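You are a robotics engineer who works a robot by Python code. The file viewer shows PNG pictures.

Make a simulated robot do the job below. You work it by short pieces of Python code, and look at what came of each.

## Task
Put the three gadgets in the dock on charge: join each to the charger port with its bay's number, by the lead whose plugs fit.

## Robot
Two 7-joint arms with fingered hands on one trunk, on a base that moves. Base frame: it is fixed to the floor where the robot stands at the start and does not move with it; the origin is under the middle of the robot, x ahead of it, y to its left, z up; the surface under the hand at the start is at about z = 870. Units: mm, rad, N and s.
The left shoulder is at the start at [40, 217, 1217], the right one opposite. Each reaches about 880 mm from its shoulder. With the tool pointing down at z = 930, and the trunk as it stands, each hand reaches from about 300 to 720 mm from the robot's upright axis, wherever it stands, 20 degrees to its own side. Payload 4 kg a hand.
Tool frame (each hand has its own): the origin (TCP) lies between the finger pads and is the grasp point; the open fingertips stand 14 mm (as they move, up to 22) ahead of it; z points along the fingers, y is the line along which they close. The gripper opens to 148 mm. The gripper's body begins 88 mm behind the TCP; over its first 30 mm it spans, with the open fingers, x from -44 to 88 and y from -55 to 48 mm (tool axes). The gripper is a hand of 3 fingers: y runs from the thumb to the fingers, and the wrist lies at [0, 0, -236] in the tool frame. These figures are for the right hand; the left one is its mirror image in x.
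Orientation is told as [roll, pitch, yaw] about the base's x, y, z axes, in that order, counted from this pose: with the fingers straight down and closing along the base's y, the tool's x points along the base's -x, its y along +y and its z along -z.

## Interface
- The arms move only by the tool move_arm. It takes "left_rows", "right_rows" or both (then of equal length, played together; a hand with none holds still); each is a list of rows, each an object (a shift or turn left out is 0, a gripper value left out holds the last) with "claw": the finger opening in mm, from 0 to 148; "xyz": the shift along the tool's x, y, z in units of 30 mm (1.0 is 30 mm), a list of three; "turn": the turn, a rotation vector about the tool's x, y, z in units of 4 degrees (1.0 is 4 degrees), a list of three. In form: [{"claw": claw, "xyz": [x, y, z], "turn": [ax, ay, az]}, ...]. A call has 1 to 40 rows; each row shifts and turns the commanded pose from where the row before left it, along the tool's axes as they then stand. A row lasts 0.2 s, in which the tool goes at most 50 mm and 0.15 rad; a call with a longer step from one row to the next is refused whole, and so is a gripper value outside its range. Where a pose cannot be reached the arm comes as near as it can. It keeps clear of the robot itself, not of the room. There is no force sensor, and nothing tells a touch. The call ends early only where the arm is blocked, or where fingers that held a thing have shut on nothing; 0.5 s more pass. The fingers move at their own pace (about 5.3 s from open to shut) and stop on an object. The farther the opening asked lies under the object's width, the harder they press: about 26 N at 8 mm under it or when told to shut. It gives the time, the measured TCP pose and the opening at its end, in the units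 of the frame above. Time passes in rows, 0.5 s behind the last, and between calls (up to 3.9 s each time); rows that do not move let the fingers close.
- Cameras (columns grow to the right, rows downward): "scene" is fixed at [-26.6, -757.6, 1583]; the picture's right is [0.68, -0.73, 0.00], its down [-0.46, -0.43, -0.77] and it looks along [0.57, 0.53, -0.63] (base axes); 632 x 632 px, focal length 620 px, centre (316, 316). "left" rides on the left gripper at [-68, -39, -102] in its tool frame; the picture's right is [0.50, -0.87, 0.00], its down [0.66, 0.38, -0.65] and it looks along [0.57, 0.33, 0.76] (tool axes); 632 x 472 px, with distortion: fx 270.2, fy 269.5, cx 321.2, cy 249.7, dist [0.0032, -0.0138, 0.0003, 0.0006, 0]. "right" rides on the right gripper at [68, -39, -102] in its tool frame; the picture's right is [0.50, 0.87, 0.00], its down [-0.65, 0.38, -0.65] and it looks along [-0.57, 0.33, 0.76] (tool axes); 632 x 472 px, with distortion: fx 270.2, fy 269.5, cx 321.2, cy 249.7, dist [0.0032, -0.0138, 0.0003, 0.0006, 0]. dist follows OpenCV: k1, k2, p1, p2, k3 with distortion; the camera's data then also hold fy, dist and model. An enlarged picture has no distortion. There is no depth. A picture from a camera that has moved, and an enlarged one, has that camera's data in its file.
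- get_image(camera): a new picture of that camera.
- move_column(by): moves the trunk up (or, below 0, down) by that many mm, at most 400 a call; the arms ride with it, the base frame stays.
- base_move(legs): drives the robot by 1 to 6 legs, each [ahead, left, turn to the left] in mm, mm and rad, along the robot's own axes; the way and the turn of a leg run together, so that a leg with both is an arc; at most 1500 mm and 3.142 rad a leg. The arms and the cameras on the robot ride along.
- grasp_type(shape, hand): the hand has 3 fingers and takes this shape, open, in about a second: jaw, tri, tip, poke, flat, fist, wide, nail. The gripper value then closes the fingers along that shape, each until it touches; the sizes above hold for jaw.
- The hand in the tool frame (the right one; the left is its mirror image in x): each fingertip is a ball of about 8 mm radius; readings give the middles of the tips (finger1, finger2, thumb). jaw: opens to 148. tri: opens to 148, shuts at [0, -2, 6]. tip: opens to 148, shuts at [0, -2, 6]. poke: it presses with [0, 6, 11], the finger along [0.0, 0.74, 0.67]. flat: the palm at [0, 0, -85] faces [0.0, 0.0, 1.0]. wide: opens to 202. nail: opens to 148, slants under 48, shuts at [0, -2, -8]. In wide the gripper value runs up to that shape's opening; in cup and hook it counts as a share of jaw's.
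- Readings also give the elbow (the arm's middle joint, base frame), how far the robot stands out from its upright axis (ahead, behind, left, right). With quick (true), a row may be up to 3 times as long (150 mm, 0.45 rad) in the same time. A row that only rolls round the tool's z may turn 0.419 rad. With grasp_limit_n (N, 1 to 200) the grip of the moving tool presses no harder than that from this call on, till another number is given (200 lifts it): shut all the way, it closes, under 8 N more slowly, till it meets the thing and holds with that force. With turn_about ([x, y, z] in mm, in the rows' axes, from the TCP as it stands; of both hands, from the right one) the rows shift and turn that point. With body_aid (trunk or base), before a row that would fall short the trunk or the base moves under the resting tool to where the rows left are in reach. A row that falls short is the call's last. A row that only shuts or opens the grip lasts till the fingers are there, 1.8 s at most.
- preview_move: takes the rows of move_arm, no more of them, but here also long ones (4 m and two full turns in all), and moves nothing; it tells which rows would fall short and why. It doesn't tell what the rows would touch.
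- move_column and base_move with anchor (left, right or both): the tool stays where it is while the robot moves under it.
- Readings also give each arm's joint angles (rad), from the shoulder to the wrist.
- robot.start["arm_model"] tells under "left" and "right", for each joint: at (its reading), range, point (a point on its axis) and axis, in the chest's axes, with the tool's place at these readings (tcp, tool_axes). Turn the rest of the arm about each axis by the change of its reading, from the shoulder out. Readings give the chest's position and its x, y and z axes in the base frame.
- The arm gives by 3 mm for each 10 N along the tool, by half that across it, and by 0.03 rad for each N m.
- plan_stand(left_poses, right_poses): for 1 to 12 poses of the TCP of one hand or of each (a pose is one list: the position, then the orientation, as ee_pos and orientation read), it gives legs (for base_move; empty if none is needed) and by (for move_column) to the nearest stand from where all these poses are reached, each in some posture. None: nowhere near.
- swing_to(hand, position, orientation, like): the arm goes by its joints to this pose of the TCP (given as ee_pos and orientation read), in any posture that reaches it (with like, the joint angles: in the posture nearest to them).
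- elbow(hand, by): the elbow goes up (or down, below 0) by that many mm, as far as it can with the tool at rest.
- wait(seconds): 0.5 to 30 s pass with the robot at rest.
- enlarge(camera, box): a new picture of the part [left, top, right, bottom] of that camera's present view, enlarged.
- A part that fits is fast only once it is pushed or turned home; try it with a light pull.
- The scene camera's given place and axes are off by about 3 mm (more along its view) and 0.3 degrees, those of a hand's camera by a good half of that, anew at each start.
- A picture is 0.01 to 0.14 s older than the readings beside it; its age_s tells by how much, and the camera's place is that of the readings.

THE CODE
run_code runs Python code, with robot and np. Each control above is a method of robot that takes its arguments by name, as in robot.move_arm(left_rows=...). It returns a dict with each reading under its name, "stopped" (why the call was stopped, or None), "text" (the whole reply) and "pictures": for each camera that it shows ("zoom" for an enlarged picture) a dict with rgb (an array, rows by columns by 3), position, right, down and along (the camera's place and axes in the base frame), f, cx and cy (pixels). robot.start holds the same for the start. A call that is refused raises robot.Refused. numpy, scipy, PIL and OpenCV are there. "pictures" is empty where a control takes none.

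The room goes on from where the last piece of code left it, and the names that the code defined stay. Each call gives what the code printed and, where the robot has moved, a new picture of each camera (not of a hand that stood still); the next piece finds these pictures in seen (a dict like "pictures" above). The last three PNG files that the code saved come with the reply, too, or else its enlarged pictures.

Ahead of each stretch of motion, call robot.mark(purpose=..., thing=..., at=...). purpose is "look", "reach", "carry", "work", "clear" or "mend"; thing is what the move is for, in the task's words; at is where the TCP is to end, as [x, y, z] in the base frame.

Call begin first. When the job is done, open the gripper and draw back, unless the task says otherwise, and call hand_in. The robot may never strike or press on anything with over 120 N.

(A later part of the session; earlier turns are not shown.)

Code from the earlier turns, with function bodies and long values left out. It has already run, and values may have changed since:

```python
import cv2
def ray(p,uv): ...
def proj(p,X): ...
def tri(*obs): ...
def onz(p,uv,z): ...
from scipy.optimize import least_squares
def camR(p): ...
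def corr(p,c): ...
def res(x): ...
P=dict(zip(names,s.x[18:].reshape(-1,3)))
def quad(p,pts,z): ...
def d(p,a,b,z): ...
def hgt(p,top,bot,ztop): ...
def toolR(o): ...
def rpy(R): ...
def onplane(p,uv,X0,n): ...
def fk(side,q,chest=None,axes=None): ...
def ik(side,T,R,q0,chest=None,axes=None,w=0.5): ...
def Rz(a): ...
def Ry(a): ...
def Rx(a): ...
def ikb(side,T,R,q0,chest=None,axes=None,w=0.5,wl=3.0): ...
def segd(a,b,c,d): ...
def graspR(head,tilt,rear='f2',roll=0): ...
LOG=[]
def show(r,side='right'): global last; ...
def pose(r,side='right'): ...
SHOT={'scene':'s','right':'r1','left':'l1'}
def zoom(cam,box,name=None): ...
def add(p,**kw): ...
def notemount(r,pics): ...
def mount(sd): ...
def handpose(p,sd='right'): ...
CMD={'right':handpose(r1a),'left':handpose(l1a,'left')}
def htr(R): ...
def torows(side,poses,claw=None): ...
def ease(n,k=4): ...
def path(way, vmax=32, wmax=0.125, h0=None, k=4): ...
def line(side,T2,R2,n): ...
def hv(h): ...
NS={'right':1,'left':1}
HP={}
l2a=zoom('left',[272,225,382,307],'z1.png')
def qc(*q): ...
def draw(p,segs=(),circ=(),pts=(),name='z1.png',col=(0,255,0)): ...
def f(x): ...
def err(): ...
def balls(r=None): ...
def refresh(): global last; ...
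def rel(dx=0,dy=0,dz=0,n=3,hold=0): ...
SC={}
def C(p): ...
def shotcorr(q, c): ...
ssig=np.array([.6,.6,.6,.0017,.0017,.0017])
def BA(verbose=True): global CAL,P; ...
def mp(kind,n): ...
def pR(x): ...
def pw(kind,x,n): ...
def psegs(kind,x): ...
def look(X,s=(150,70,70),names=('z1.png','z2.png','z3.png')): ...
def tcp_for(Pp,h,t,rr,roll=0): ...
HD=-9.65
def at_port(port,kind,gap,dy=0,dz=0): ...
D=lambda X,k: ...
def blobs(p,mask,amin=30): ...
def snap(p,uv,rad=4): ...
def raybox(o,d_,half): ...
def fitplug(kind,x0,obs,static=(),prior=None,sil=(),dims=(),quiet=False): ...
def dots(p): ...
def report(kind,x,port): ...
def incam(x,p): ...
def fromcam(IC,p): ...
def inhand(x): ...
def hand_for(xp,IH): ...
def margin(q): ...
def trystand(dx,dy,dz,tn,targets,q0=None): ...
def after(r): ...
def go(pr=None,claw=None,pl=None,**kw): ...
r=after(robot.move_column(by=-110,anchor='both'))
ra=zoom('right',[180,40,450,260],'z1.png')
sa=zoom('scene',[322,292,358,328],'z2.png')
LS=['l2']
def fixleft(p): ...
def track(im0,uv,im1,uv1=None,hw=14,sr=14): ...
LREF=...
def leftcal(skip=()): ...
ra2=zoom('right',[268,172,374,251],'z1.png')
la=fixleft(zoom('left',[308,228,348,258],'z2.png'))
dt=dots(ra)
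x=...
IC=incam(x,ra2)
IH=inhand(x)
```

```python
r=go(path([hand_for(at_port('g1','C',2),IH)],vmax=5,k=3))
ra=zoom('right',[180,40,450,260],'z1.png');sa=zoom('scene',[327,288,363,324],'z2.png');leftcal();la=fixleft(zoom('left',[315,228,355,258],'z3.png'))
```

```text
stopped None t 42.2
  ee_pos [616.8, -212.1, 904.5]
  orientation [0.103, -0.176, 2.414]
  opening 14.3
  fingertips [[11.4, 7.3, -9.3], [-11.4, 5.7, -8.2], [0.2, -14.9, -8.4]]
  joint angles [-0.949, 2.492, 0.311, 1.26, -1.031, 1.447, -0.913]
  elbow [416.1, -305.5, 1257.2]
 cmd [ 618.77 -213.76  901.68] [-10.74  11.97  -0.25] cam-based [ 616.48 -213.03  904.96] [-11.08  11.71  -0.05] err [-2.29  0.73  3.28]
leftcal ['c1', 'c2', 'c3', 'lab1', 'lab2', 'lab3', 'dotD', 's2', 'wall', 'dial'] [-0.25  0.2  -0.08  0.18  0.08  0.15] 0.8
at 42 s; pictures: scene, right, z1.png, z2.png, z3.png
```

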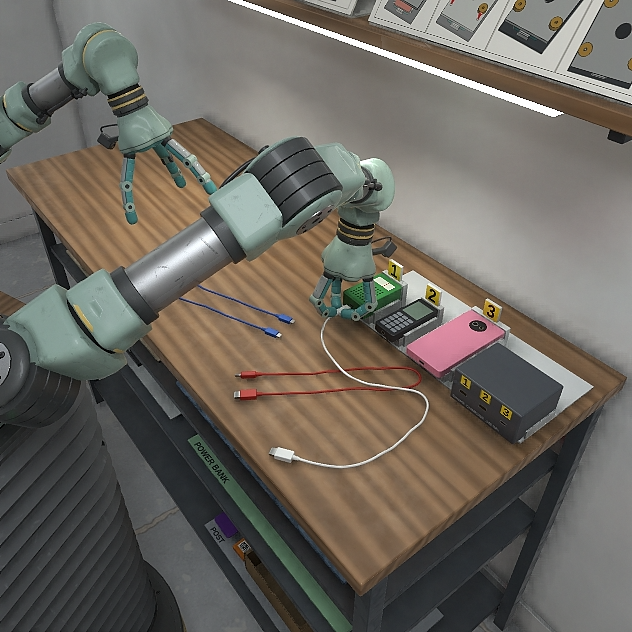

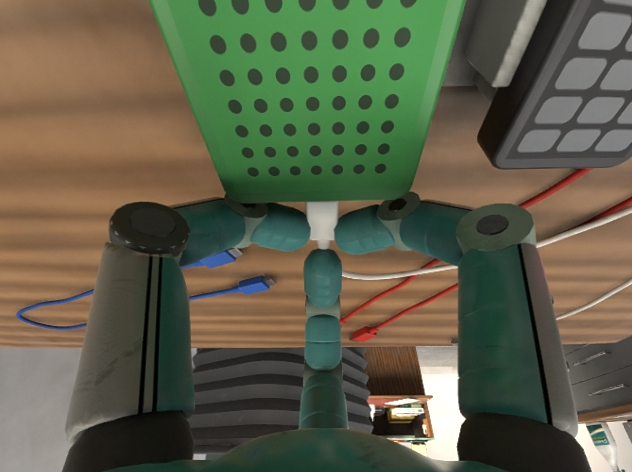

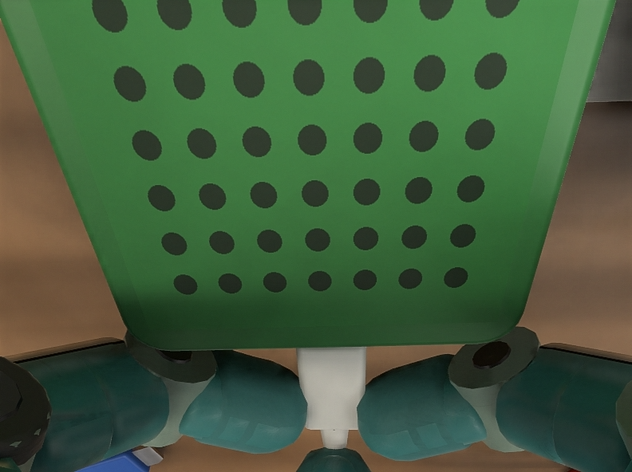

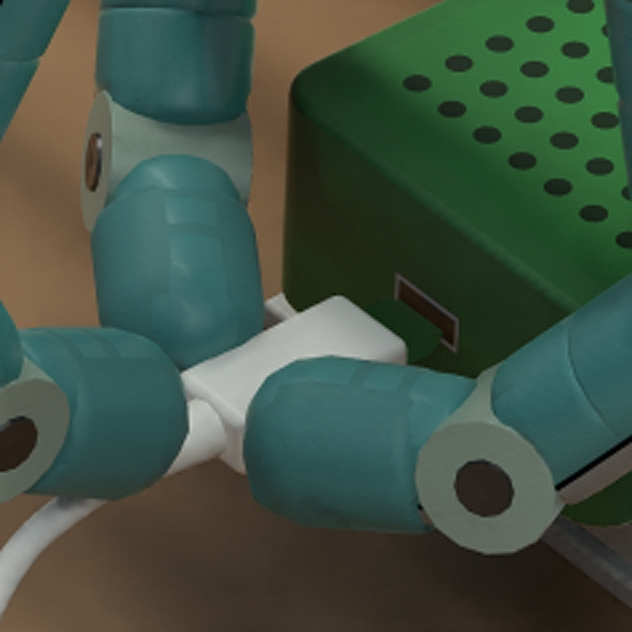

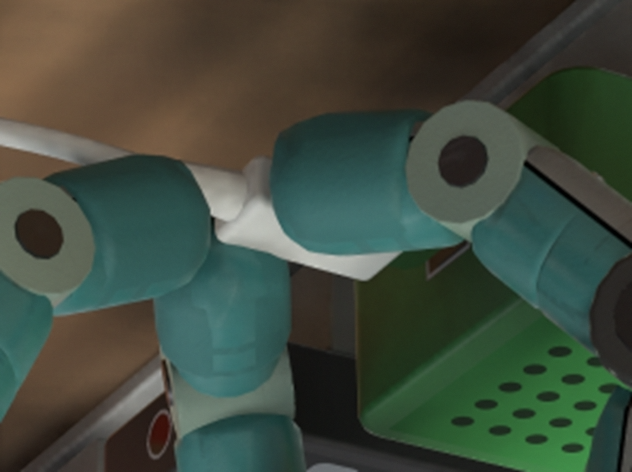

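```python
def dots(p):
    B=blobs(p,cv2.GaussianBlur(p['rgb'],(0,0),1)[...,1]<0.72*cv2.medianBlur(np.ascontiguousarray(p['rgb'][...,1]),71),150);q=C(p);out={}
    for i in (0,3,6):
        for j in range(8):
            uv=proj(q,P[f'd{i}{j}']);dd=np.linalg.norm(B[:,:2]-uv,axis=1)
            if dd.min()<17: out[f'd{i}{j}']=B[dd.argmin(),:2]
    return out
SC[SHOT['right']]=np.array([-1.5,-0.3,-1,0,0,0.]);dt=dots(ra);print(list(dt))
x=fitplug('C',at_port('g1','C',2),[(sa,dict(f1=(441,332)))],
  sil=[(ra,[(298,355),(300,366),(366,353),(365,372),(314,430),(353,429)]),(sa,[(280,323),(320,303),(370,318),(390,333),(205,363),(232,466)]),(la,[(310,266),(345,276),(258,157),(250,247)])],static=[(ra,dt)])
report('C',x,'g1');report('C',fromcam(IC,ra),'g1')
for p,nm in ((sa,'z2.png'),(la,'z3.png')): draw(p,segs=psegs('C',x),pts=[P['g1'],P['dotA'],P['dotB']],name=nm)
```

```text
['d00', 'd01', 'd02', 'd30', 'd31', 'd32', 'd33', 'd60', 'd61', 'd62', 'd63', 'd64']
plug [ 642.69 -216.55  908.23  -10.38   -0.35   -1.36] sd [0.08 0.07 0.1  0.4  0.38 0.6 ] cost 32.7 {}
 res [ 0.7  0.3 -5.7 -0.  -4.  -1.6  0.7  0.4  0.   0.8  0.4  0.6 -1.5 -0.3  0.3  0.4 -0.7 -1.6] shot [ 0.4  0.9 -0.3 -0.4 -0.7 -0.6]
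tip-port (ahead,left,up) [-1.64 -1.17  0.15] yaw -0.73 pitch(down+) -0.35 roll -1.36
tip-port (ahead,left,up) [-1.59 -0.92 -0.01] yaw -0.26 pitch(down+) -0.03 roll 0.06
at 42 s; pictures: z2.png, z3.png
```

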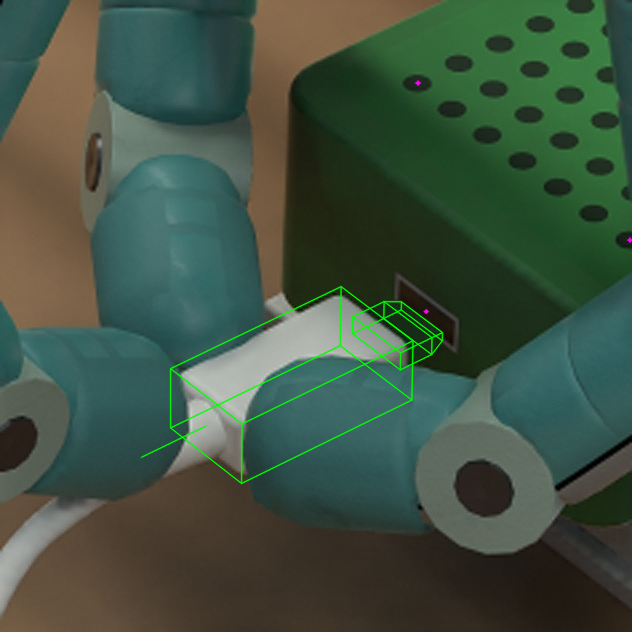

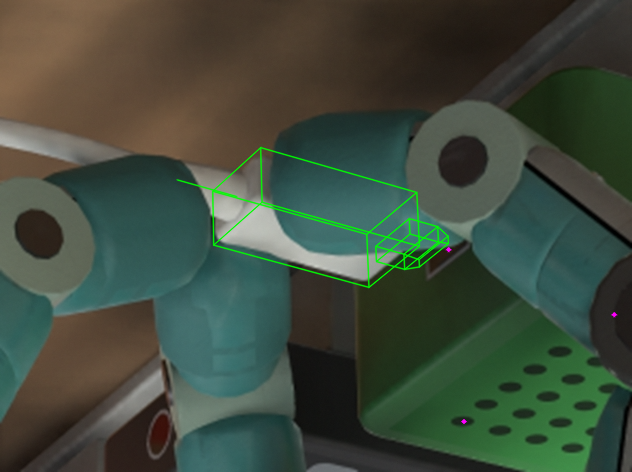

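```python
def dock(*steps):
    T,R=CMD['right'];return [(T+Rz(HD)@np.array(s_,float),R) for s_ in steps]
robot.mark(purpose='work',thing="white lead's small plug into gadget 1",at=(CMD['right'][0]+10*hv(HD)).round().tolist())
r=go(dock([0.2,0.9,0],[0.8,1,0],[2,1,0],[3.5,1,0],[5,1,0],[6.5,1,0]))
def camfit(p,dct):
    def f(c):
        SC[p['shot']]=c*ssig*1.5;q=C(p);return np.concatenate([c]+[(proj(q,P[n])-uv)/0.8 for n,uv in dct.items()])
    s=least_squares(f,np.zeros(6));f(s.x);print('camfit',len(dct),round(s.cost,1),SC[p['shot']][:3])
def g1look():
    global ra,sa,la
    ra=zoom('right',[180,40,450,260],'z1.png');sa=zoom('scene',[327,288,363,324],'z2.png');leftcal();la=fixleft(zoom('left',[315,228,355,258],'z3.png'))
    SC[SHOT['right']]=np.array([-0.7,-0.3,-0.6,0,0,0.]);camfit(ra,dots(ra));camfit(ra,dots(ra));report('C',fromcam(IC,ra),'g1')
g1look()
```

```text
stopped None t 43.8
  ee_pos [621.4, -210.7, 904.2]
  orientation [0.103, -0.178, 2.416]
  opening 14.3
  fingertips [[10.0, 8.1, -9.4], [-12.2, 6.0, -9.5], [0.1, -15.3, -9.3]]
  joint angles [-0.976, 2.482, 0.354, 1.225, -1.072, 1.485, -0.922]
  elbow [420.7, -303.3, 1251.4]
 cmd [ 625.34 -213.86  901.68] [-10.74  11.97  -0.25] cam-based [ 622.43 -211.51  903.93] [-11.02  11.8    0.15] err [-2.91  2.35  2.25]
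leftcal ['c1', 'c2', 'c3', 'lab1', 'lab2', 'lab3', 'dotD', 'g2', 's2', 'wall', 'dial'] [ 0.06 -0.59 -0.8  -0.36 -0.2  -0.24] 9.7
camfit 12 5.0 [-1.99 -0.29  0.13]
camfit 18 5.4 [-2.03 -0.27  0.06]
tip-port (ahead,left,up) [ 2.    0.33 -0.84] yaw -0.31 pitch(down+) 0.03 roll 0.24
at 44 s; pictures: scene, right, z1.png, z2.png, z3.png
```

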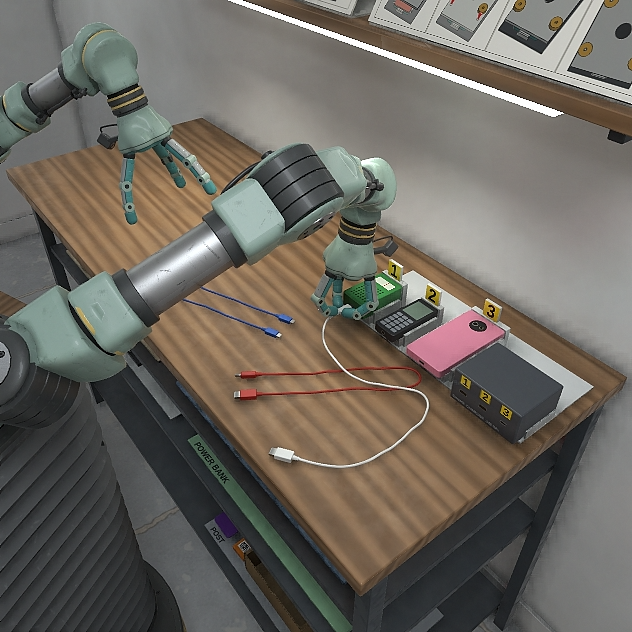

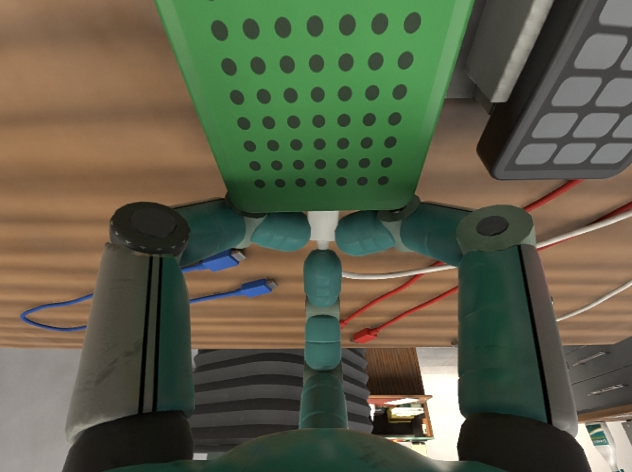

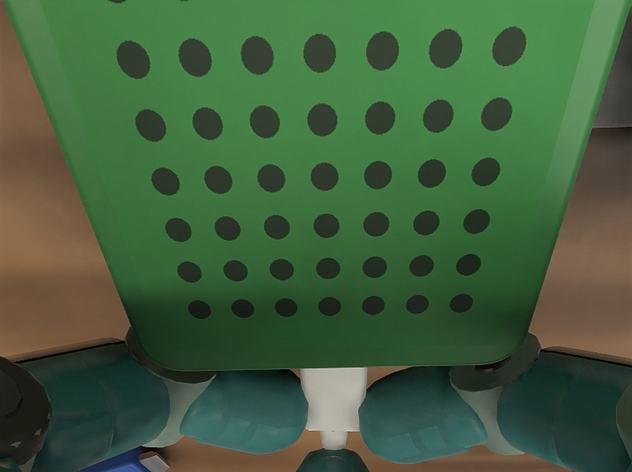

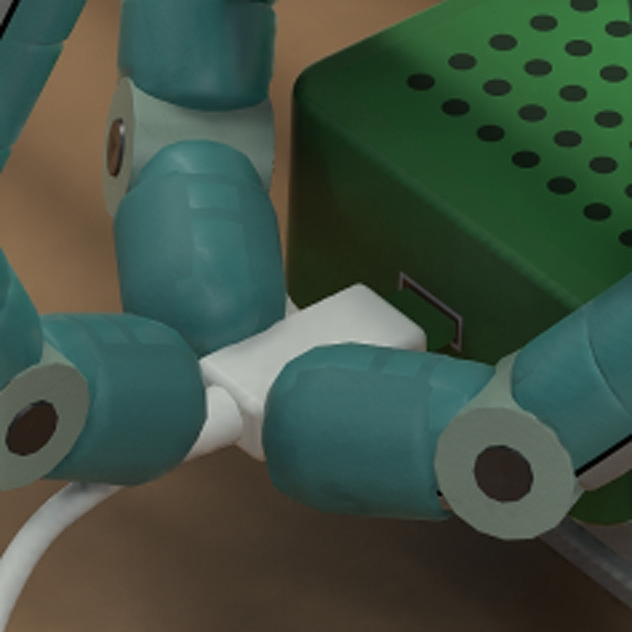

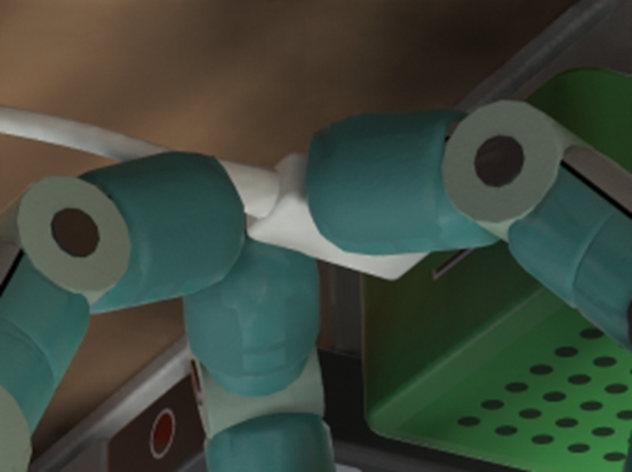

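```python
for k in [k for k in P if k=='g1' or k.startswith('d')]: P[k]=P[k]+0.42*hv(HD)
for k in ('dotA','dotB','dotC','dotD','g1','dial'): LREF.pop(k)
leftcal();fixleft(la);camfit(ra,dots(ra))
x=fitplug('C',at_port('g1','C',-2),[],
  sil=[(ra,[(301,375),(366,375),(316,431),(354,431)]),(sa,[(305,308),(340,291),(390,305),(410,320),(225,350),(252,456)]),(la,[(340,266),(380,276),(292,154),(285,247)])],static=[(ra,dots(ra))],prior=np.array([9,9,9,2,9,1]))
report('C',x,'g1');report('C',fromcam(IC,ra),'g1')
for p,nm in ((sa,'z2.png'),(la,'z3.png')):
    p=dict(p,rgb=(255*(p['rgb']/255)**0.6).astype(np.uint8));draw(p,segs=psegs('C',x)[:12],pts=[P['g1'],P['dotA'],P['dotB']],name=nm)
```

```text
leftcal ['c1', 'c2', 'c3', 'lab1', 'lab2', 'lab3', 'g2', 's2', 'wall'] [ 0.01  0.23  0.2   0.06  0.05 -0.02] 1.1
camfit 18 4.5 [-1.62 -0.34  0.06]
plug [ 646.42 -216.24  907.73  -11.15   -1.09   -1.32] sd [0.08 0.1  0.1  0.52 0.39 0.53] cost 10.9 {}
 res [ 1.1  0.2  0.   0.4 -0.6 -0.6 -0.1 -0.  -1.  -0.4  0.5  0.6 -0.5 -1. ] shot [-2.7 -0.7  0.  -0.8 -0.9 -0.5]
tip-port (ahead,left,up) [ 1.56 -0.34 -0.26] yaw -1.5 pitch(down+) -1.09 roll -1.32
tip-port (ahead,left,up) [ 1.98  0.28 -0.88] yaw -0.23 pitch(down+) 0.03 roll 0.22
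at 44 s; pictures: z2.png, z3.png
```

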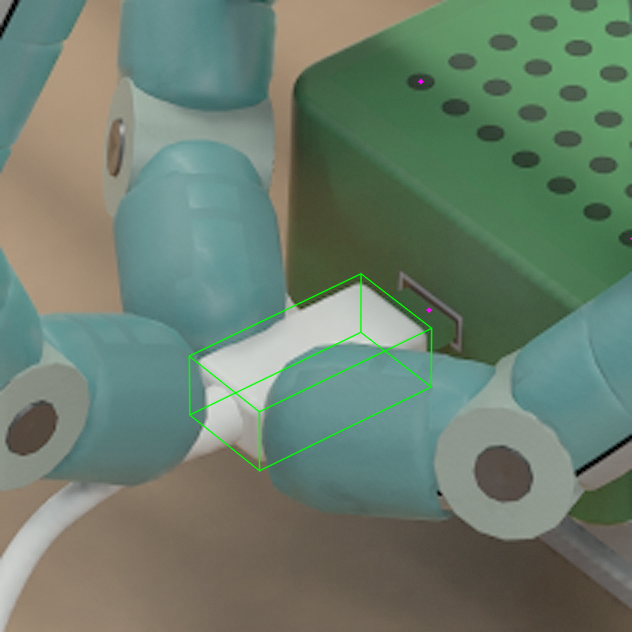

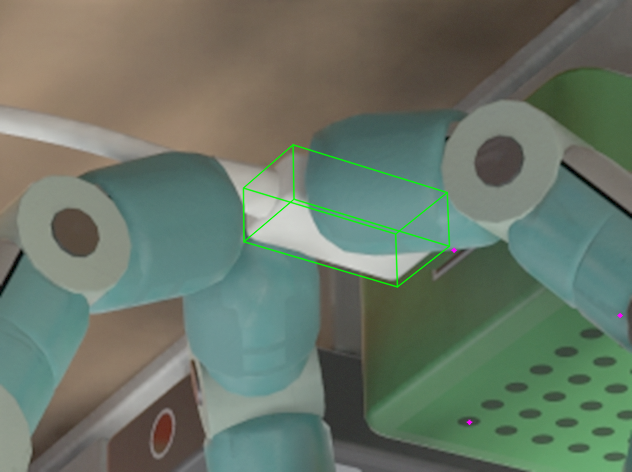

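```python
r=go(dock([0,0,0.4],[0.7,-0.1,0.7],[1.8,-0.2,0.7],[3,-0.2,0.7],[4.2,-0.2,0.7],[5.2,-0.2,0.7]),grasp_limit_n=8)
g1look()
```

```text
stopped None t 45.5
  ee_pos [625.1, -212.0, 904.5]
  orientation [0.108, -0.178, 2.421]
  opening 11.2
  fingertips [[9.8, 8.7, -8.2], [-12.1, 6.6, -8.6], [0.0, -13.6, -7.4]]
  joint angles [-0.991, 2.492, 0.356, 1.196, -1.07, 1.504, -0.946]
  elbow [426.5, -296.5, 1247.0]
 cmd [ 630.44 -214.93  902.38] [-10.74  11.97  -0.25] cam-based [ 625.16 -210.63  903.68] [-10.81  11.92  -0.21] err [-5.27  4.3   1.3 ]
leftcal ['c1', 'c2', 'c3', 'lab1', 'lab2', 'lab3', 'g2', 'g3', 'wall', 'key'] [-0.2  -0.09 -0.07 -0.08 -0.1  -0.09] 0.8
camfit 18 4.0 [-1.35 -0.57  0.69]
camfit 18 4.0 [-1.35 -0.57  0.69]
tip-port (ahead,left,up) [ 4.83  1.72 -0.59] yaw -0.05 pitch(down+) 0.16 roll -0.09
at 45 s; pictures: scene, right, z1.png, z2.png, z3.png
```

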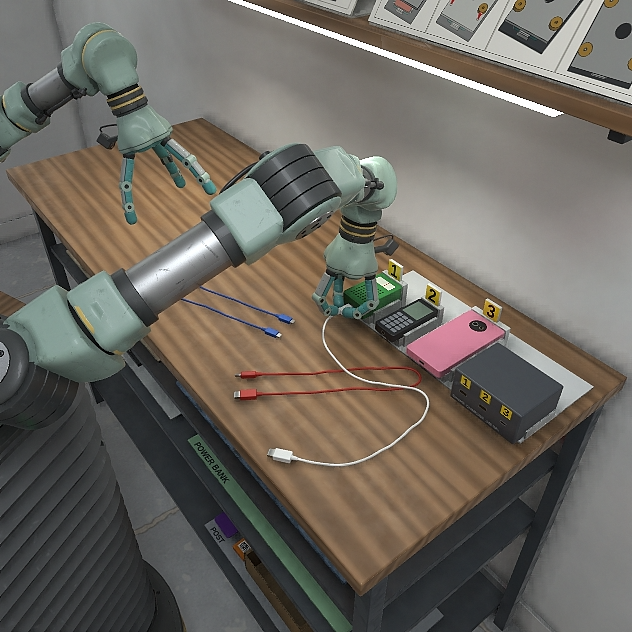

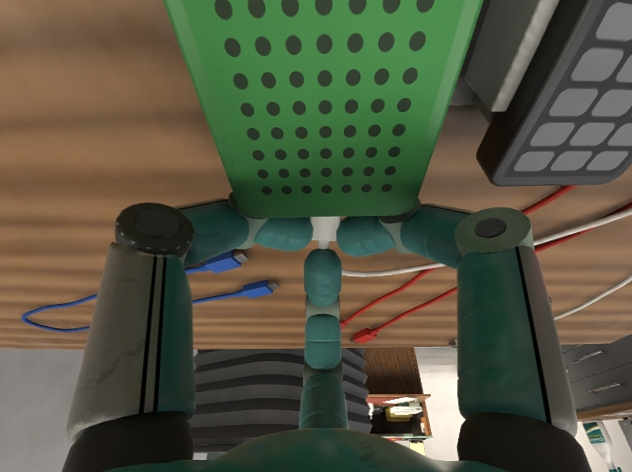

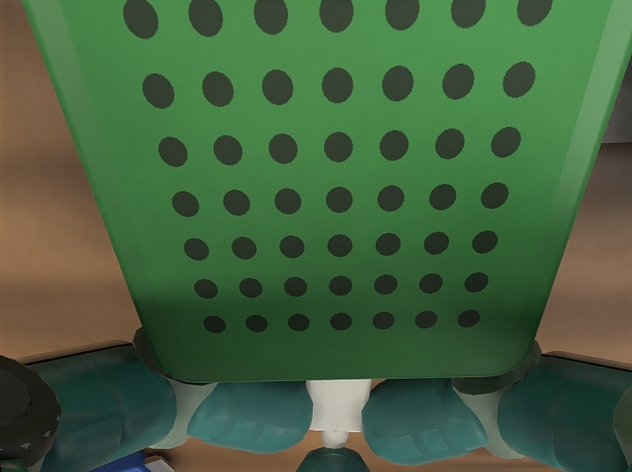

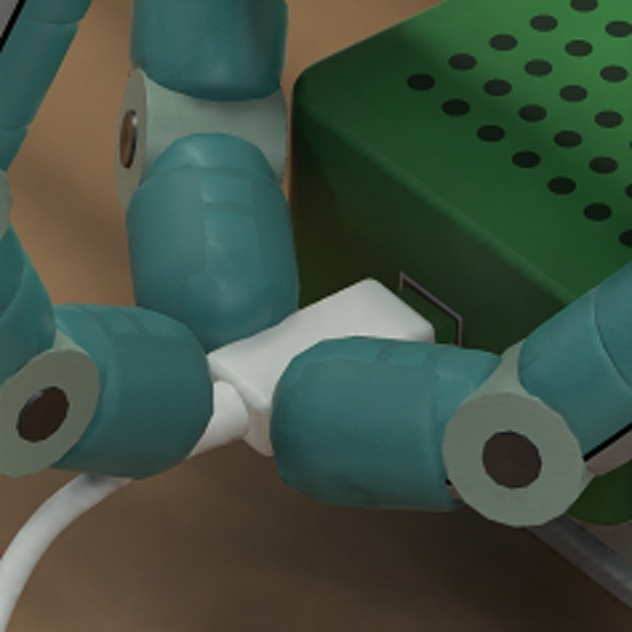

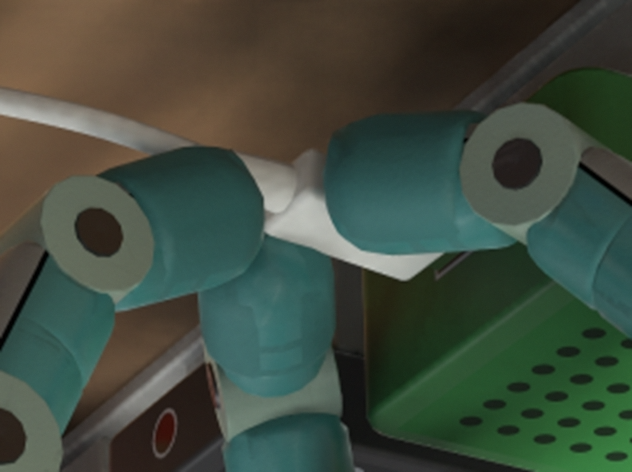

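```python
x=fitplug('C',at_port('g1','C',-3),[],
  sil=[(ra,[(307,386),(371,385),(318,432),(356,432)]),(sa,[(315,304),(350,286),(400,300),(420,315),(235,345),(260,450)]),(la,[(355,266),(392,277),(311,150),(295,247)])],static=[(ra,dots(ra))],prior=np.array([9,9,9,3,9,1]))
report('C',x,'g1');report('C',fromcam(IC,ra),'g1')
print([D(b_+SC[SHOT['right']][:3],'g1') for b_ in balls()])
for p,nm in ((sa,'z2.png'),(la,'z3.png')):
    p=dict(p,rgb=(255*(p['rgb']/255)**0.6).astype(np.uint8));draw(p,segs=psegs('C',x)[:12],pts=[P['g1'],P['dotA'],P['dotB']],name=nm)
```

```text
plug [ 647.97 -216.44  907.63  -12.64   -2.31   -1.57] sd [0.08 0.12 0.1  0.55 0.39 0.55] cost 12.2 {}
 res [-1.4 -1.9 -0.4  0.9 -0.2 -0.2  0.1  0.3 -0.9 -0.2  0.2  0.5 -0.4 -0.7] shot [-2.3 -1.1  1.2 -0.5 -0.8 -0.8]
tip-port (ahead,left,up) [ 3.12 -0.44 -0.22] yaw -2.99 pitch(down+) -2.31 roll -1.57
tip-port (ahead,left,up) [ 4.83  1.69 -0.58] yaw 0.02 pitch(down+) 0.17 roll -0.11
[array([-22.69, -11.58,   2.8 ]), array([-39.88,   1.54,   6.85]), array([-19.77,  12.57,   1.38])]
at 45 s; pictures: z2.png, z3.png
```

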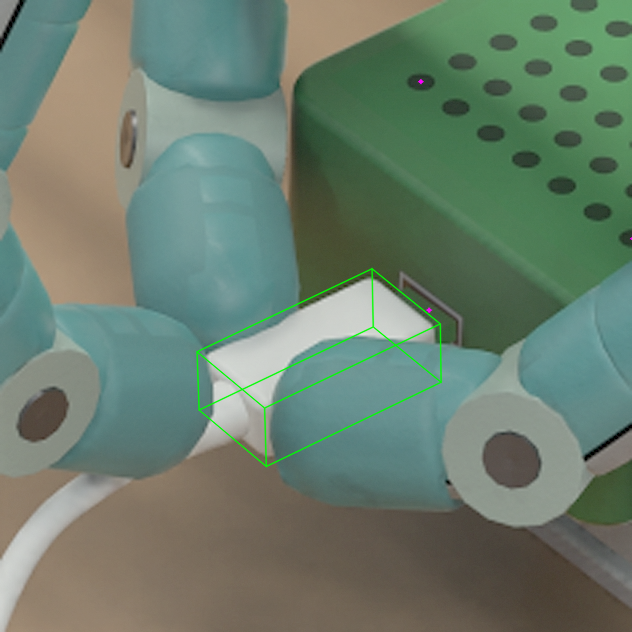

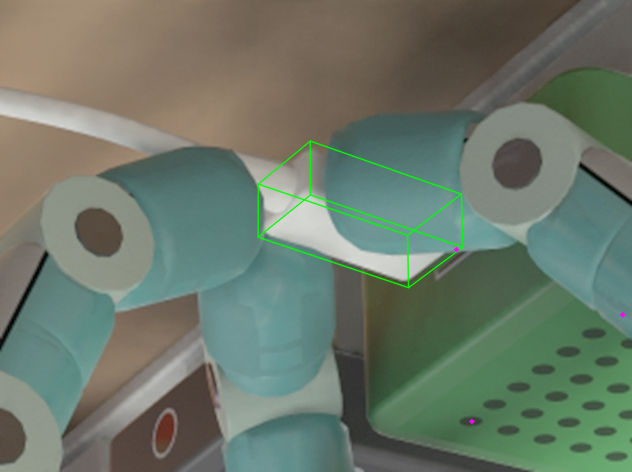

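```python
r=go(dock([0.3,-0.9,0.5],[1.2,-1.6,0.9],[2.5,-1.8,1.0],[4,-1.9,1.0],[5.5,-2,1.0]))
g1look()
```

```text
stopped None t 46.8
  ee_pos [626.1, -212.2, 905.1]
  orientation [0.111, -0.18, 2.425]
  opening 10.8
  fingertips [[9.9, 10.1, -8.7], [-12.1, 6.6, -8.6], [0.0, -13.6, -7.4]]
  joint angles [-1.002, 2.498, 0.358, 1.169, -1.068, 1.522, -0.974]
  elbow [424.9, -294.2, 1242.7]
 cmd [ 635.52 -217.83  903.38] [-10.74  11.97  -0.25] cam-based [ 626.8  -212.    904.73] [-10.48  12.11  -0.35] err [-8.72  5.82  1.35]
leftcal ['c1', 'c2', 'c3', 'lab1', 'lab2', 'lab3', 'g2', 'g3', 'wall', 'key'] [-0.18  0.57  0.28 -0.3   0.18 -0.12] 2.6
camfit 21 6.6 [-1.41  0.38  0.17]
camfit 21 6.6 [-1.41  0.38  0.17]
tip-port (ahead,left,up) [ 6.51  1.81 -0.17] yaw 0.32 pitch(down+) 0.31 roll -0.22
at 47 s; pictures: scene, z1.png, z2.png, z3.png
```

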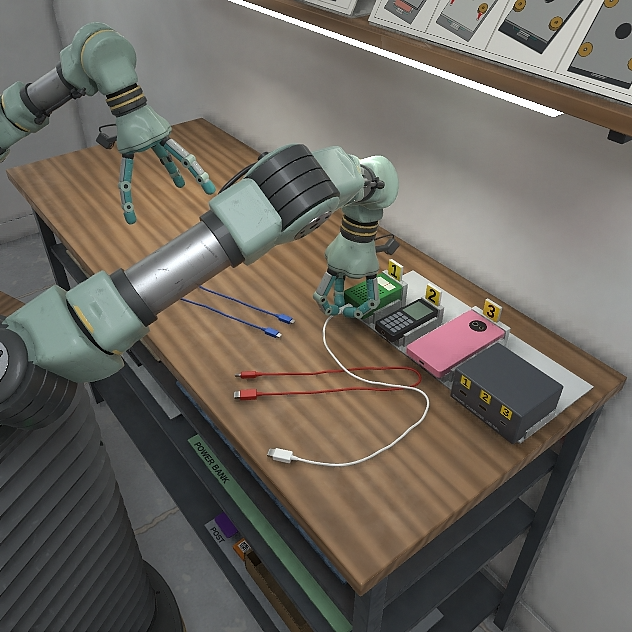

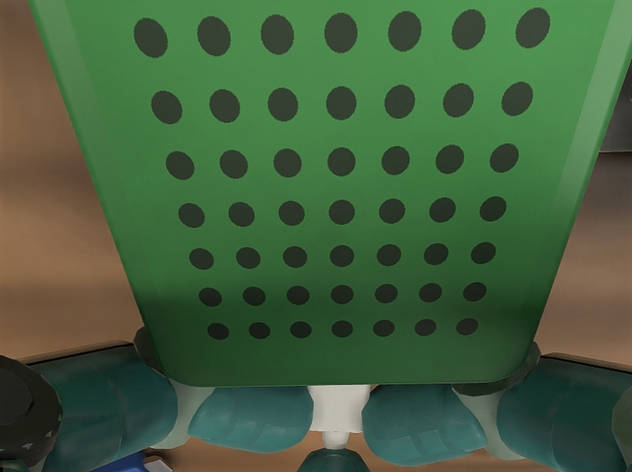

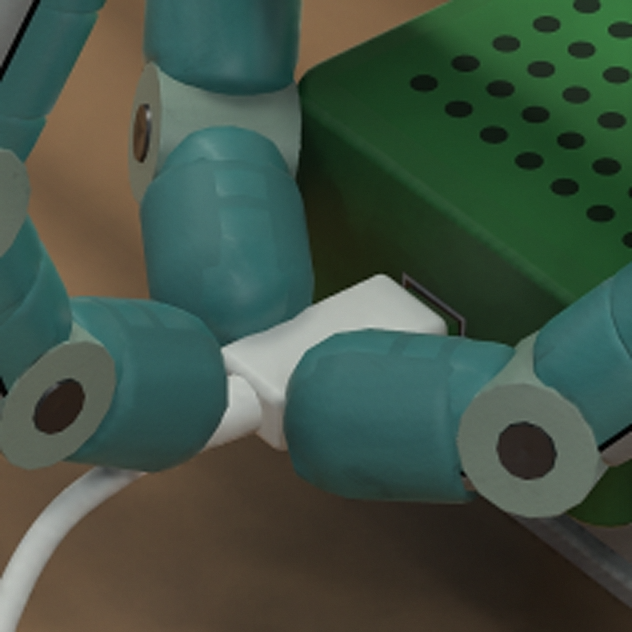

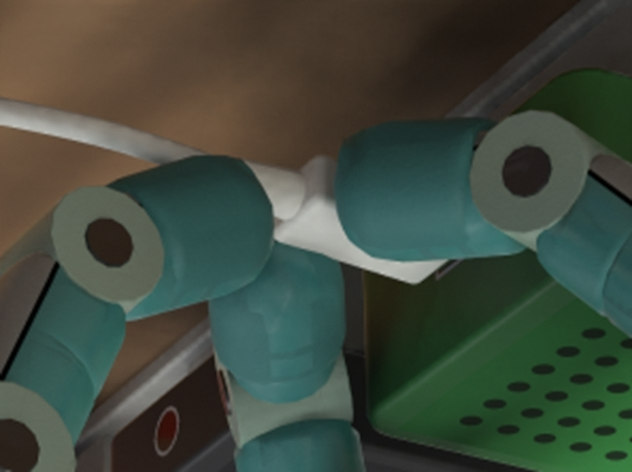

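```python
for L in LOG[-4:]: print(L['chest position'],L['chest axes'],L['robot x, y, heading'],L['left_ee_pos'])
w1=fixleft(zoom('left',[300,228,420,318],'z1.png'));w2=zoom('scene',[300,225,410,335],'z2.png');w3=zoom('right',[200,170,440,270],'z3.png')
```

```text
[-5.3, -1.9, 1107.7] [[0.9385, 0.3451, -0.0051], [-0.3451, 0.9386, 0.0018], [0.0054, 0.0001, 1.0]] [-9.7, 1.0, 0.353] [512.0, 75.5, 1076.1]
[-4.3, -1.3, 1107.8] [[0.9385, 0.3451, -0.0044], [-0.3451, 0.9386, 0.0013], [0.0046, 0.0003, 1.0]] [-9.8, 1.1, 0.353] [511.5, 75.6, 1076.2]
[-5.5, -0.3, 1106.5] [[0.9385, 0.3452, -0.0037], [-0.3452, 0.9385, 0.0005], [0.0036, 0.0008, 1.0]] [-9.8, 1.1, 0.353] [511.3, 75.8, 1076.6]
[-6.8, -0.8, 1105.2] [[0.9385, 0.3452, -0.0028], [-0.3452, 0.9385, -0.0005], [0.0024, 0.0014, 1.0]] [-9.8, 1.1, 0.353] [510.1, 77.1, 1076.4]
at 47 s; pictures: z1.png, z2.png, z3.png
```

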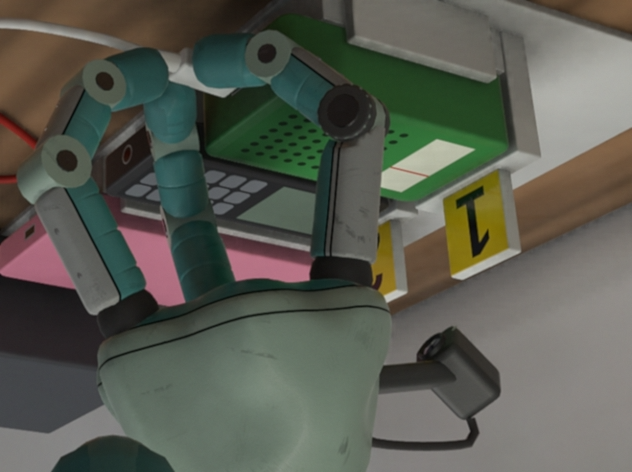

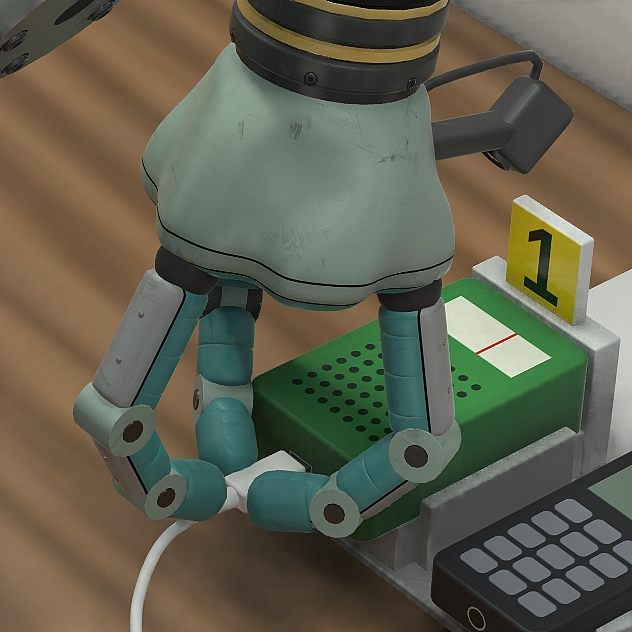

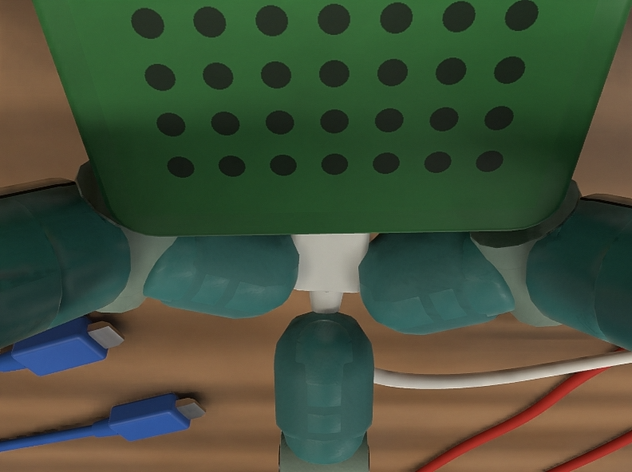

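```python
dl=onz(C(sa),(424,83),P['dotA'][2])-P['dotA'];print(dl)
for k in [k for k in P if k=='g1' or k.startswith('d')]: P[k]=P[k]+dl
x=fitplug('C',at_port('g1','C',-4.5),[],
  sil=[(ra,[(310,391),(369,390),(320,432),(356,432)]),(sa,[(325,300),(362,281),(412,296),(432,312),(248,338),(272,444)]),(la,[(365,269),(402,279),(320,156),(300,249)])],static=[(ra,dots(ra))],prior=np.array([9,9,9,3,9,1]))
report('C',x,'g1')
print([D(b_+SC[SHOT['right']][:3],'g1') for b_ in balls()])
for L in LOG: print(L['clock'],L['chest axes'][2],L['right_ee_pos'],L['right_elbow'])
```

```text
[ 0.04 -0.42  0.  ]
plug [ 649.25 -217.19  907.8   -12.16   -1.47   -1.  ] sd [0.08 0.12 0.1  0.57 0.39 0.57] cost 32.8 {}
 res [-4.9 -4.4 -1.1  1.5  0.6  0.6 -0.2  0.2  0.  -0.3  0.   0.2 -0.5 -0.8] shot [-2.3 -0.1  0.6  0.1 -0.5 -1.4]
tip-port (ahead,left,up) [ 4.4  -0.51 -0.14] yaw -2.51 pitch(down+) -1.47 roll -1.0
[array([-21.45, -12.86,   4.12]), array([-38.2 ,   1.41,   7.56]), array([-18.19,  12.56,   2.  ])]
1.7 [0.0045, -0.0006, 1.0] [473.8, -203.2, 1227.4] [281.6, -411.3, 1446.0]
10.9 [0.0042, -0.0006, 1.0] [408.4, -333.9, 929.3] [261.1, -512.4, 1299.6]
12.9 [0.0038, -0.0007, 1.0] [407.7, -332.1, 888.2] [281.0, -510.2, 1255.8]
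15.3 [0.0041, -0.0005, 1.0] [409.6, -333.6, 888.5] [274.6, -510.8, 1252.5]
17.0 [0.0044, -0.0006, 1.0] [409.3, -337.4, 889.3] [282.2, -510.6, 1251.9]
19.5 [0.0042, -0.0006, 1.0] [409.8, -335.3, 887.4] [285.3, -505.5, 1254.2]
21.2 [0.0044, -0.0006, 1.0] [412.9, -332.5, 912.3] [285.5, -509.0, 1263.4]
22.4 [0.0043, -0.0006, 1.0] [411.9, -331.2, 926.8] [257.9, -516.6, 1273.4]
23.3 [0.0043, -0.0007, 1.0] [411.7, -331.3, 926.7] [257.5, -517.3, 1273.6]
26.1 [0.0043, -0.0007, 1.0] [411.8, -331.3, 926.7] [257.8, -516.4, 1273.4]
28.2 [0.0044, -0.0007, 1.0] [414.6, -337.5, 873.7] [284.0, -507.5, 1239.4]
30.3 [0.0044, -0.0006, 1.0] [413.2, -336.9, 872.7] [291.3, -505.8, 1242.2]
32.4 [0.0044, -0.0006, 1.0] [414.4, -334.9, 895.0] [280.1, -507.4, 1247.7]
37.9 [0.0055, 0.0001, 1.0] [602.5, -207.6, 907.1] [445.2, -275.7, 1318.5]
38.4 [0.0055, 0.0002, 1.0] [603.0, -208.1, 907.4] [446.2, -278.9, 1318.3]
40.7 [0.0054, 0.0001, 1.0] [602.9, -206.5, 908.1] [417.6, -288.6, 1272.1]
42.2 [0.0054, 0.0001, 1.0] [616.8, -212.1, 904.5] [416.1, -305.5, 1257.2]
43.8 [0.0046, 0.0003, 1.0] [621.4, -210.7, 904.2] [420.7, -303.3, 1251.4]
45.5 [0.0036, 0.0008, 1.0] [625.1, -212.0, 904.5] [426.5, -296.5, 1247.0]
46.8 [0.0024, 0.0014, 1.0] [626.1, -212.2, 905.1] [424.9, -294.2, 1242.7]
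at 47 s; pictures: none, as the robot has not moved
```

```python
T,R=CMD['right'];r=go(line('right',T,Rz(4)@R,4));print(r['chest axes'][2])
g1look()
```

```text
stopped None t 48.0
  ee_pos [627.8, -213.8, 904.6]
  orientation [0.108, -0.179, 2.486]
  opening 10.5
  fingertips [[9.0, 10.8, -8.4], [-12.1, 6.6, -8.6], [0.0, -13.6, -7.4]]
  joint angles [-1.004, 2.501, 0.358, 1.168, -1.08, 1.525, -1.028]
  elbow [426.1, -294.7, 1245.2]
 cmd [ 635.52 -217.83  903.38] [-6.74 11.97 -0.25] cam-based [ 627.95 -214.92  905.37] [-7.   11.98 -0.22] err [-7.58  2.91  1.99]
[0.0027, 0.0009, 1.0]
leftcal ['c1', 'c2', 'c3', 'lab1', 'lab2', 'lab3', 'g2', 'g3', 'wall', 'key'] [ 0.08 -0.29 -0.16  0.06 -0.05  0.04] 1.0
camfit 17 4.6 [-1.38  1.29 -0.46]
camfit 21 7.8 [-1.44  1.3  -0.58]
tip-port (ahead,left,up) [ 7.73  2.35 -0.16] yaw 3.76 pitch(down+) 0.18 roll -0.12
at 48 s; pictures: scene, right, z1.png, z2.png, z3.png
```

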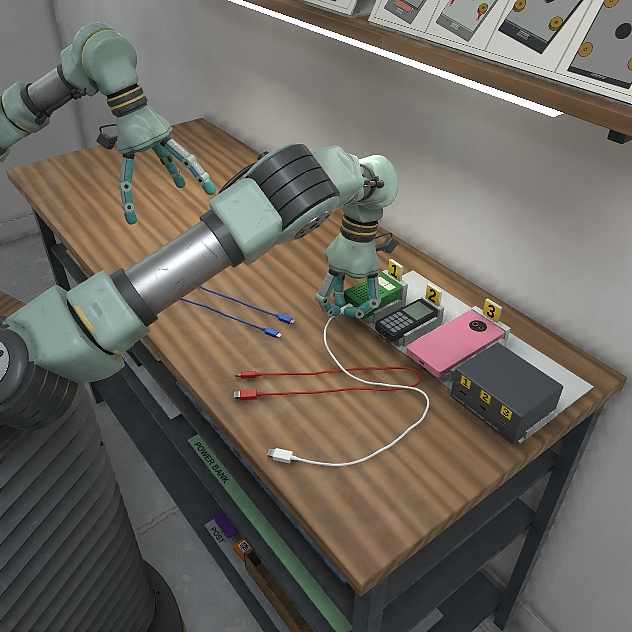

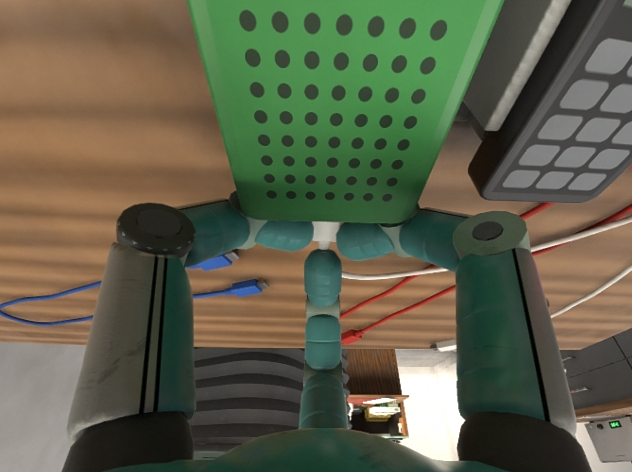

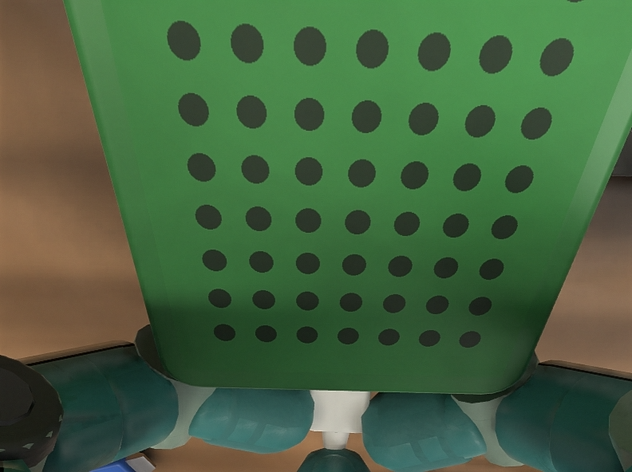

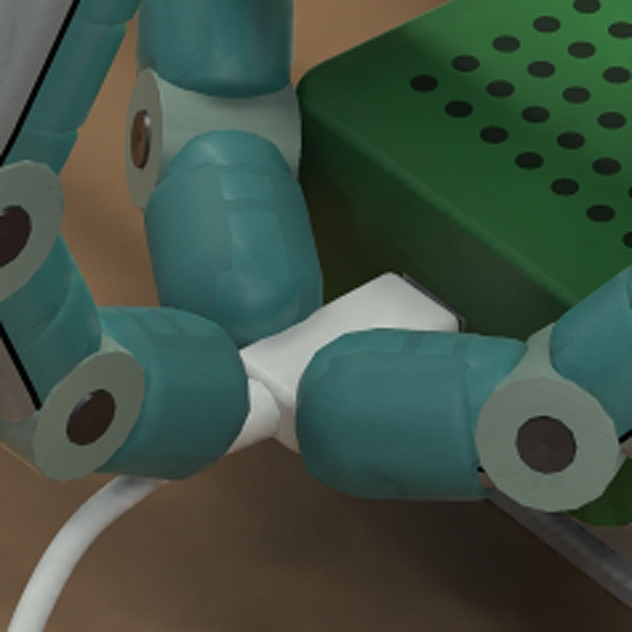

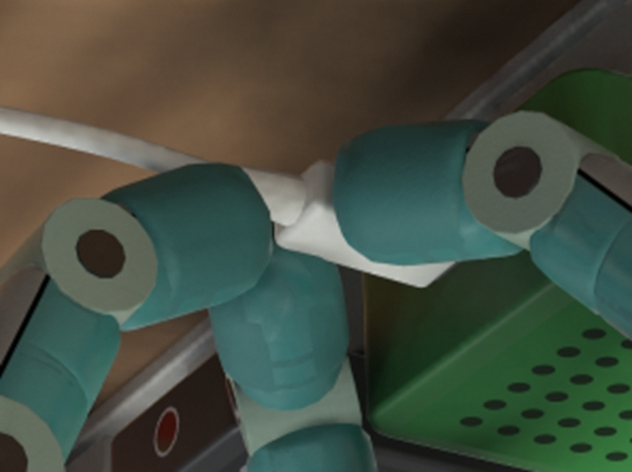

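```python
x=fitplug('C',at_port('g1','C',-5.5),[],
  sil=[(ra,[(320,432),(356,432)]),(sa,[(335,299),(370,280),(422,292),(443,307),(262,340),(287,448)]),(la,[(372,273),(410,284),(320,161),(300,253)])],static=[(ra,dots(ra))],prior=np.array([9,9,9,3,9,1]))
report('C',x,'g1')
print([D(b_+SC[SHOT['right']][:3],'g1') for b_ in balls()])
for p,nm in ((sa,'z2.png'),(la,'z3.png')):
    p=dict(p,rgb=(255*(p['rgb']/255)**0.6).astype(np.uint8));draw(p,segs=psegs('C',at_port('g1','C',-6.47))[:12],pts=[P['g1'],P['dotA'],P['dotB']],name=nm)
w2=zoom('scene',[335,265,410,340],'z1.png')
```

```text
plug [ 650.4  -217.66  907.85   -9.65   -2.16   -0.93] sd [0.08 0.14 0.1  0.56 0.39 0.61] cost 11.4 {}
 res [-0.4  0.5  0.1  0.3 -0.6  0.1 -0.5 -0.5  0.2 -0.1 -0.2 -0.5] shot [-2.4  2.1 -0.8 -0.4 -0.7 -1.1]
tip-port (ahead,left,up) [ 5.61 -0.49 -0.02] yaw -0.0 pitch(down+) -2.16 roll -0.93
[array([-20.51, -14.18,   3.84]), array([-36.94,  -0.74,   7.34]), array([-17.61,  11.6 ,   1.85])]
at 48 s; pictures: z2.png, z3.png, z1.png
```

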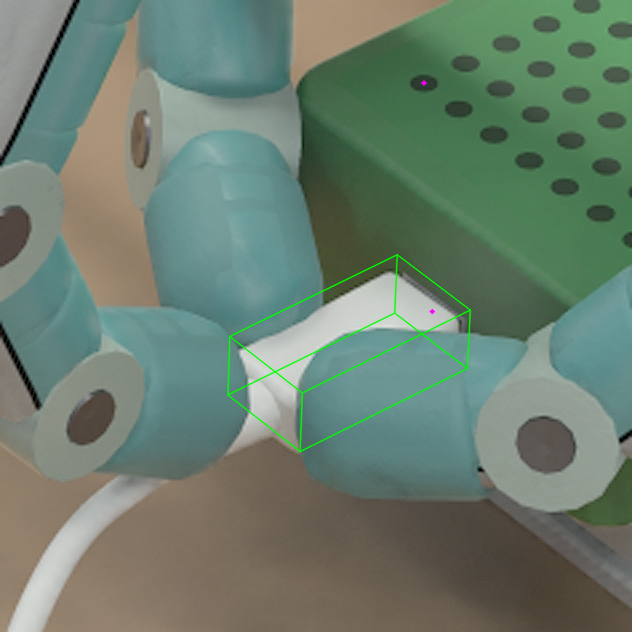

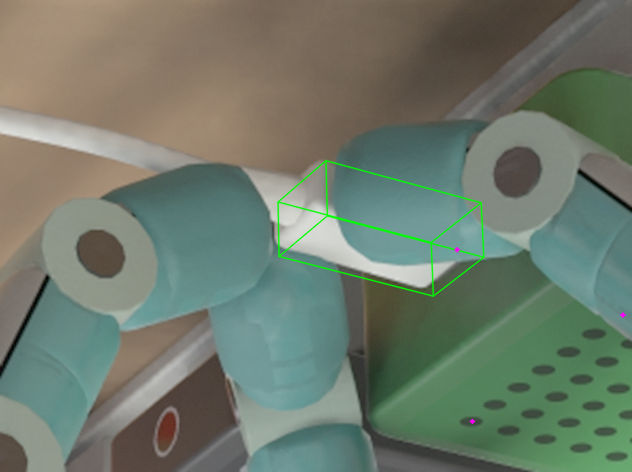

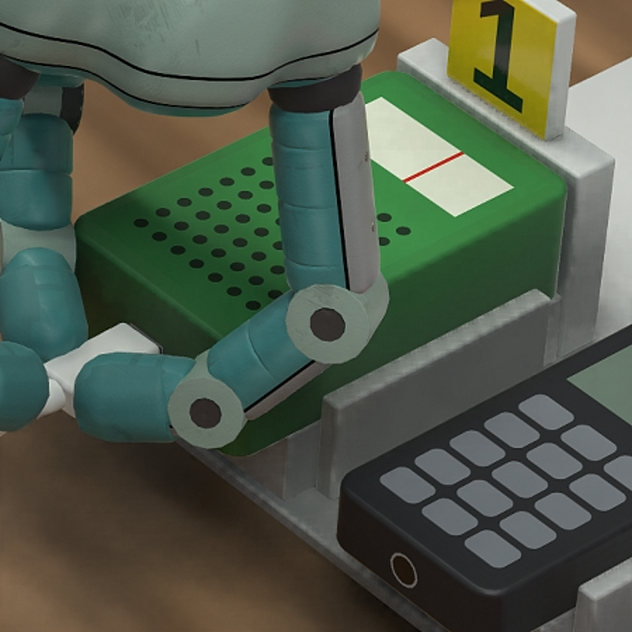

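```python
T,R=CMD['right'];r=go(line('right',T+Rz(HD)@[0,0.9,0.8],Rz(3)@R,3));print(r['chest axes'][2])
g1look()
```

```text
stopped None t 48.9
  ee_pos [628.0, -213.4, 904.2]
  orientation [0.105, -0.178, 2.53]
  opening 9.3
  fingertips [[7.1, 12.0, -8.0], [-12.4, 7.1, -6.7], [0.4, -14.7, -7.1]]
  joint angles [-1.005, 2.503, 0.36, 1.166, -1.089, 1.529, -1.07]
  elbow [428.8, -292.0, 1244.3]
 cmd [ 635.67 -216.94  904.18] [-3.74 11.97 -0.25] cam-based [ 629.67 -214.38  905.29] [-4.46 11.9  -0.15] err [-6.    2.56  1.11]
[0.0028, 0.0005, 1.0]
leftcal ['c1', 'c2', 'c3', 'lab1', 'lab2', 'lab3', 'g2', 'g3', 'wall', 'key'] [-0.23 -0.08 -0.08  0.07 -0.28  0.15] 9.5
camfit 12 6.4 [-2.46 -0.24 -0.29]
camfit 21 11.5 [-2.56 -0.2  -0.52]
tip-port (ahead,left,up) [ 8.41  2.9  -0.04] yaw 6.27 pitch(down+) 0.03 roll -0.06
at 49 s; pictures: scene, z1.png, z2.png, z3.png
```

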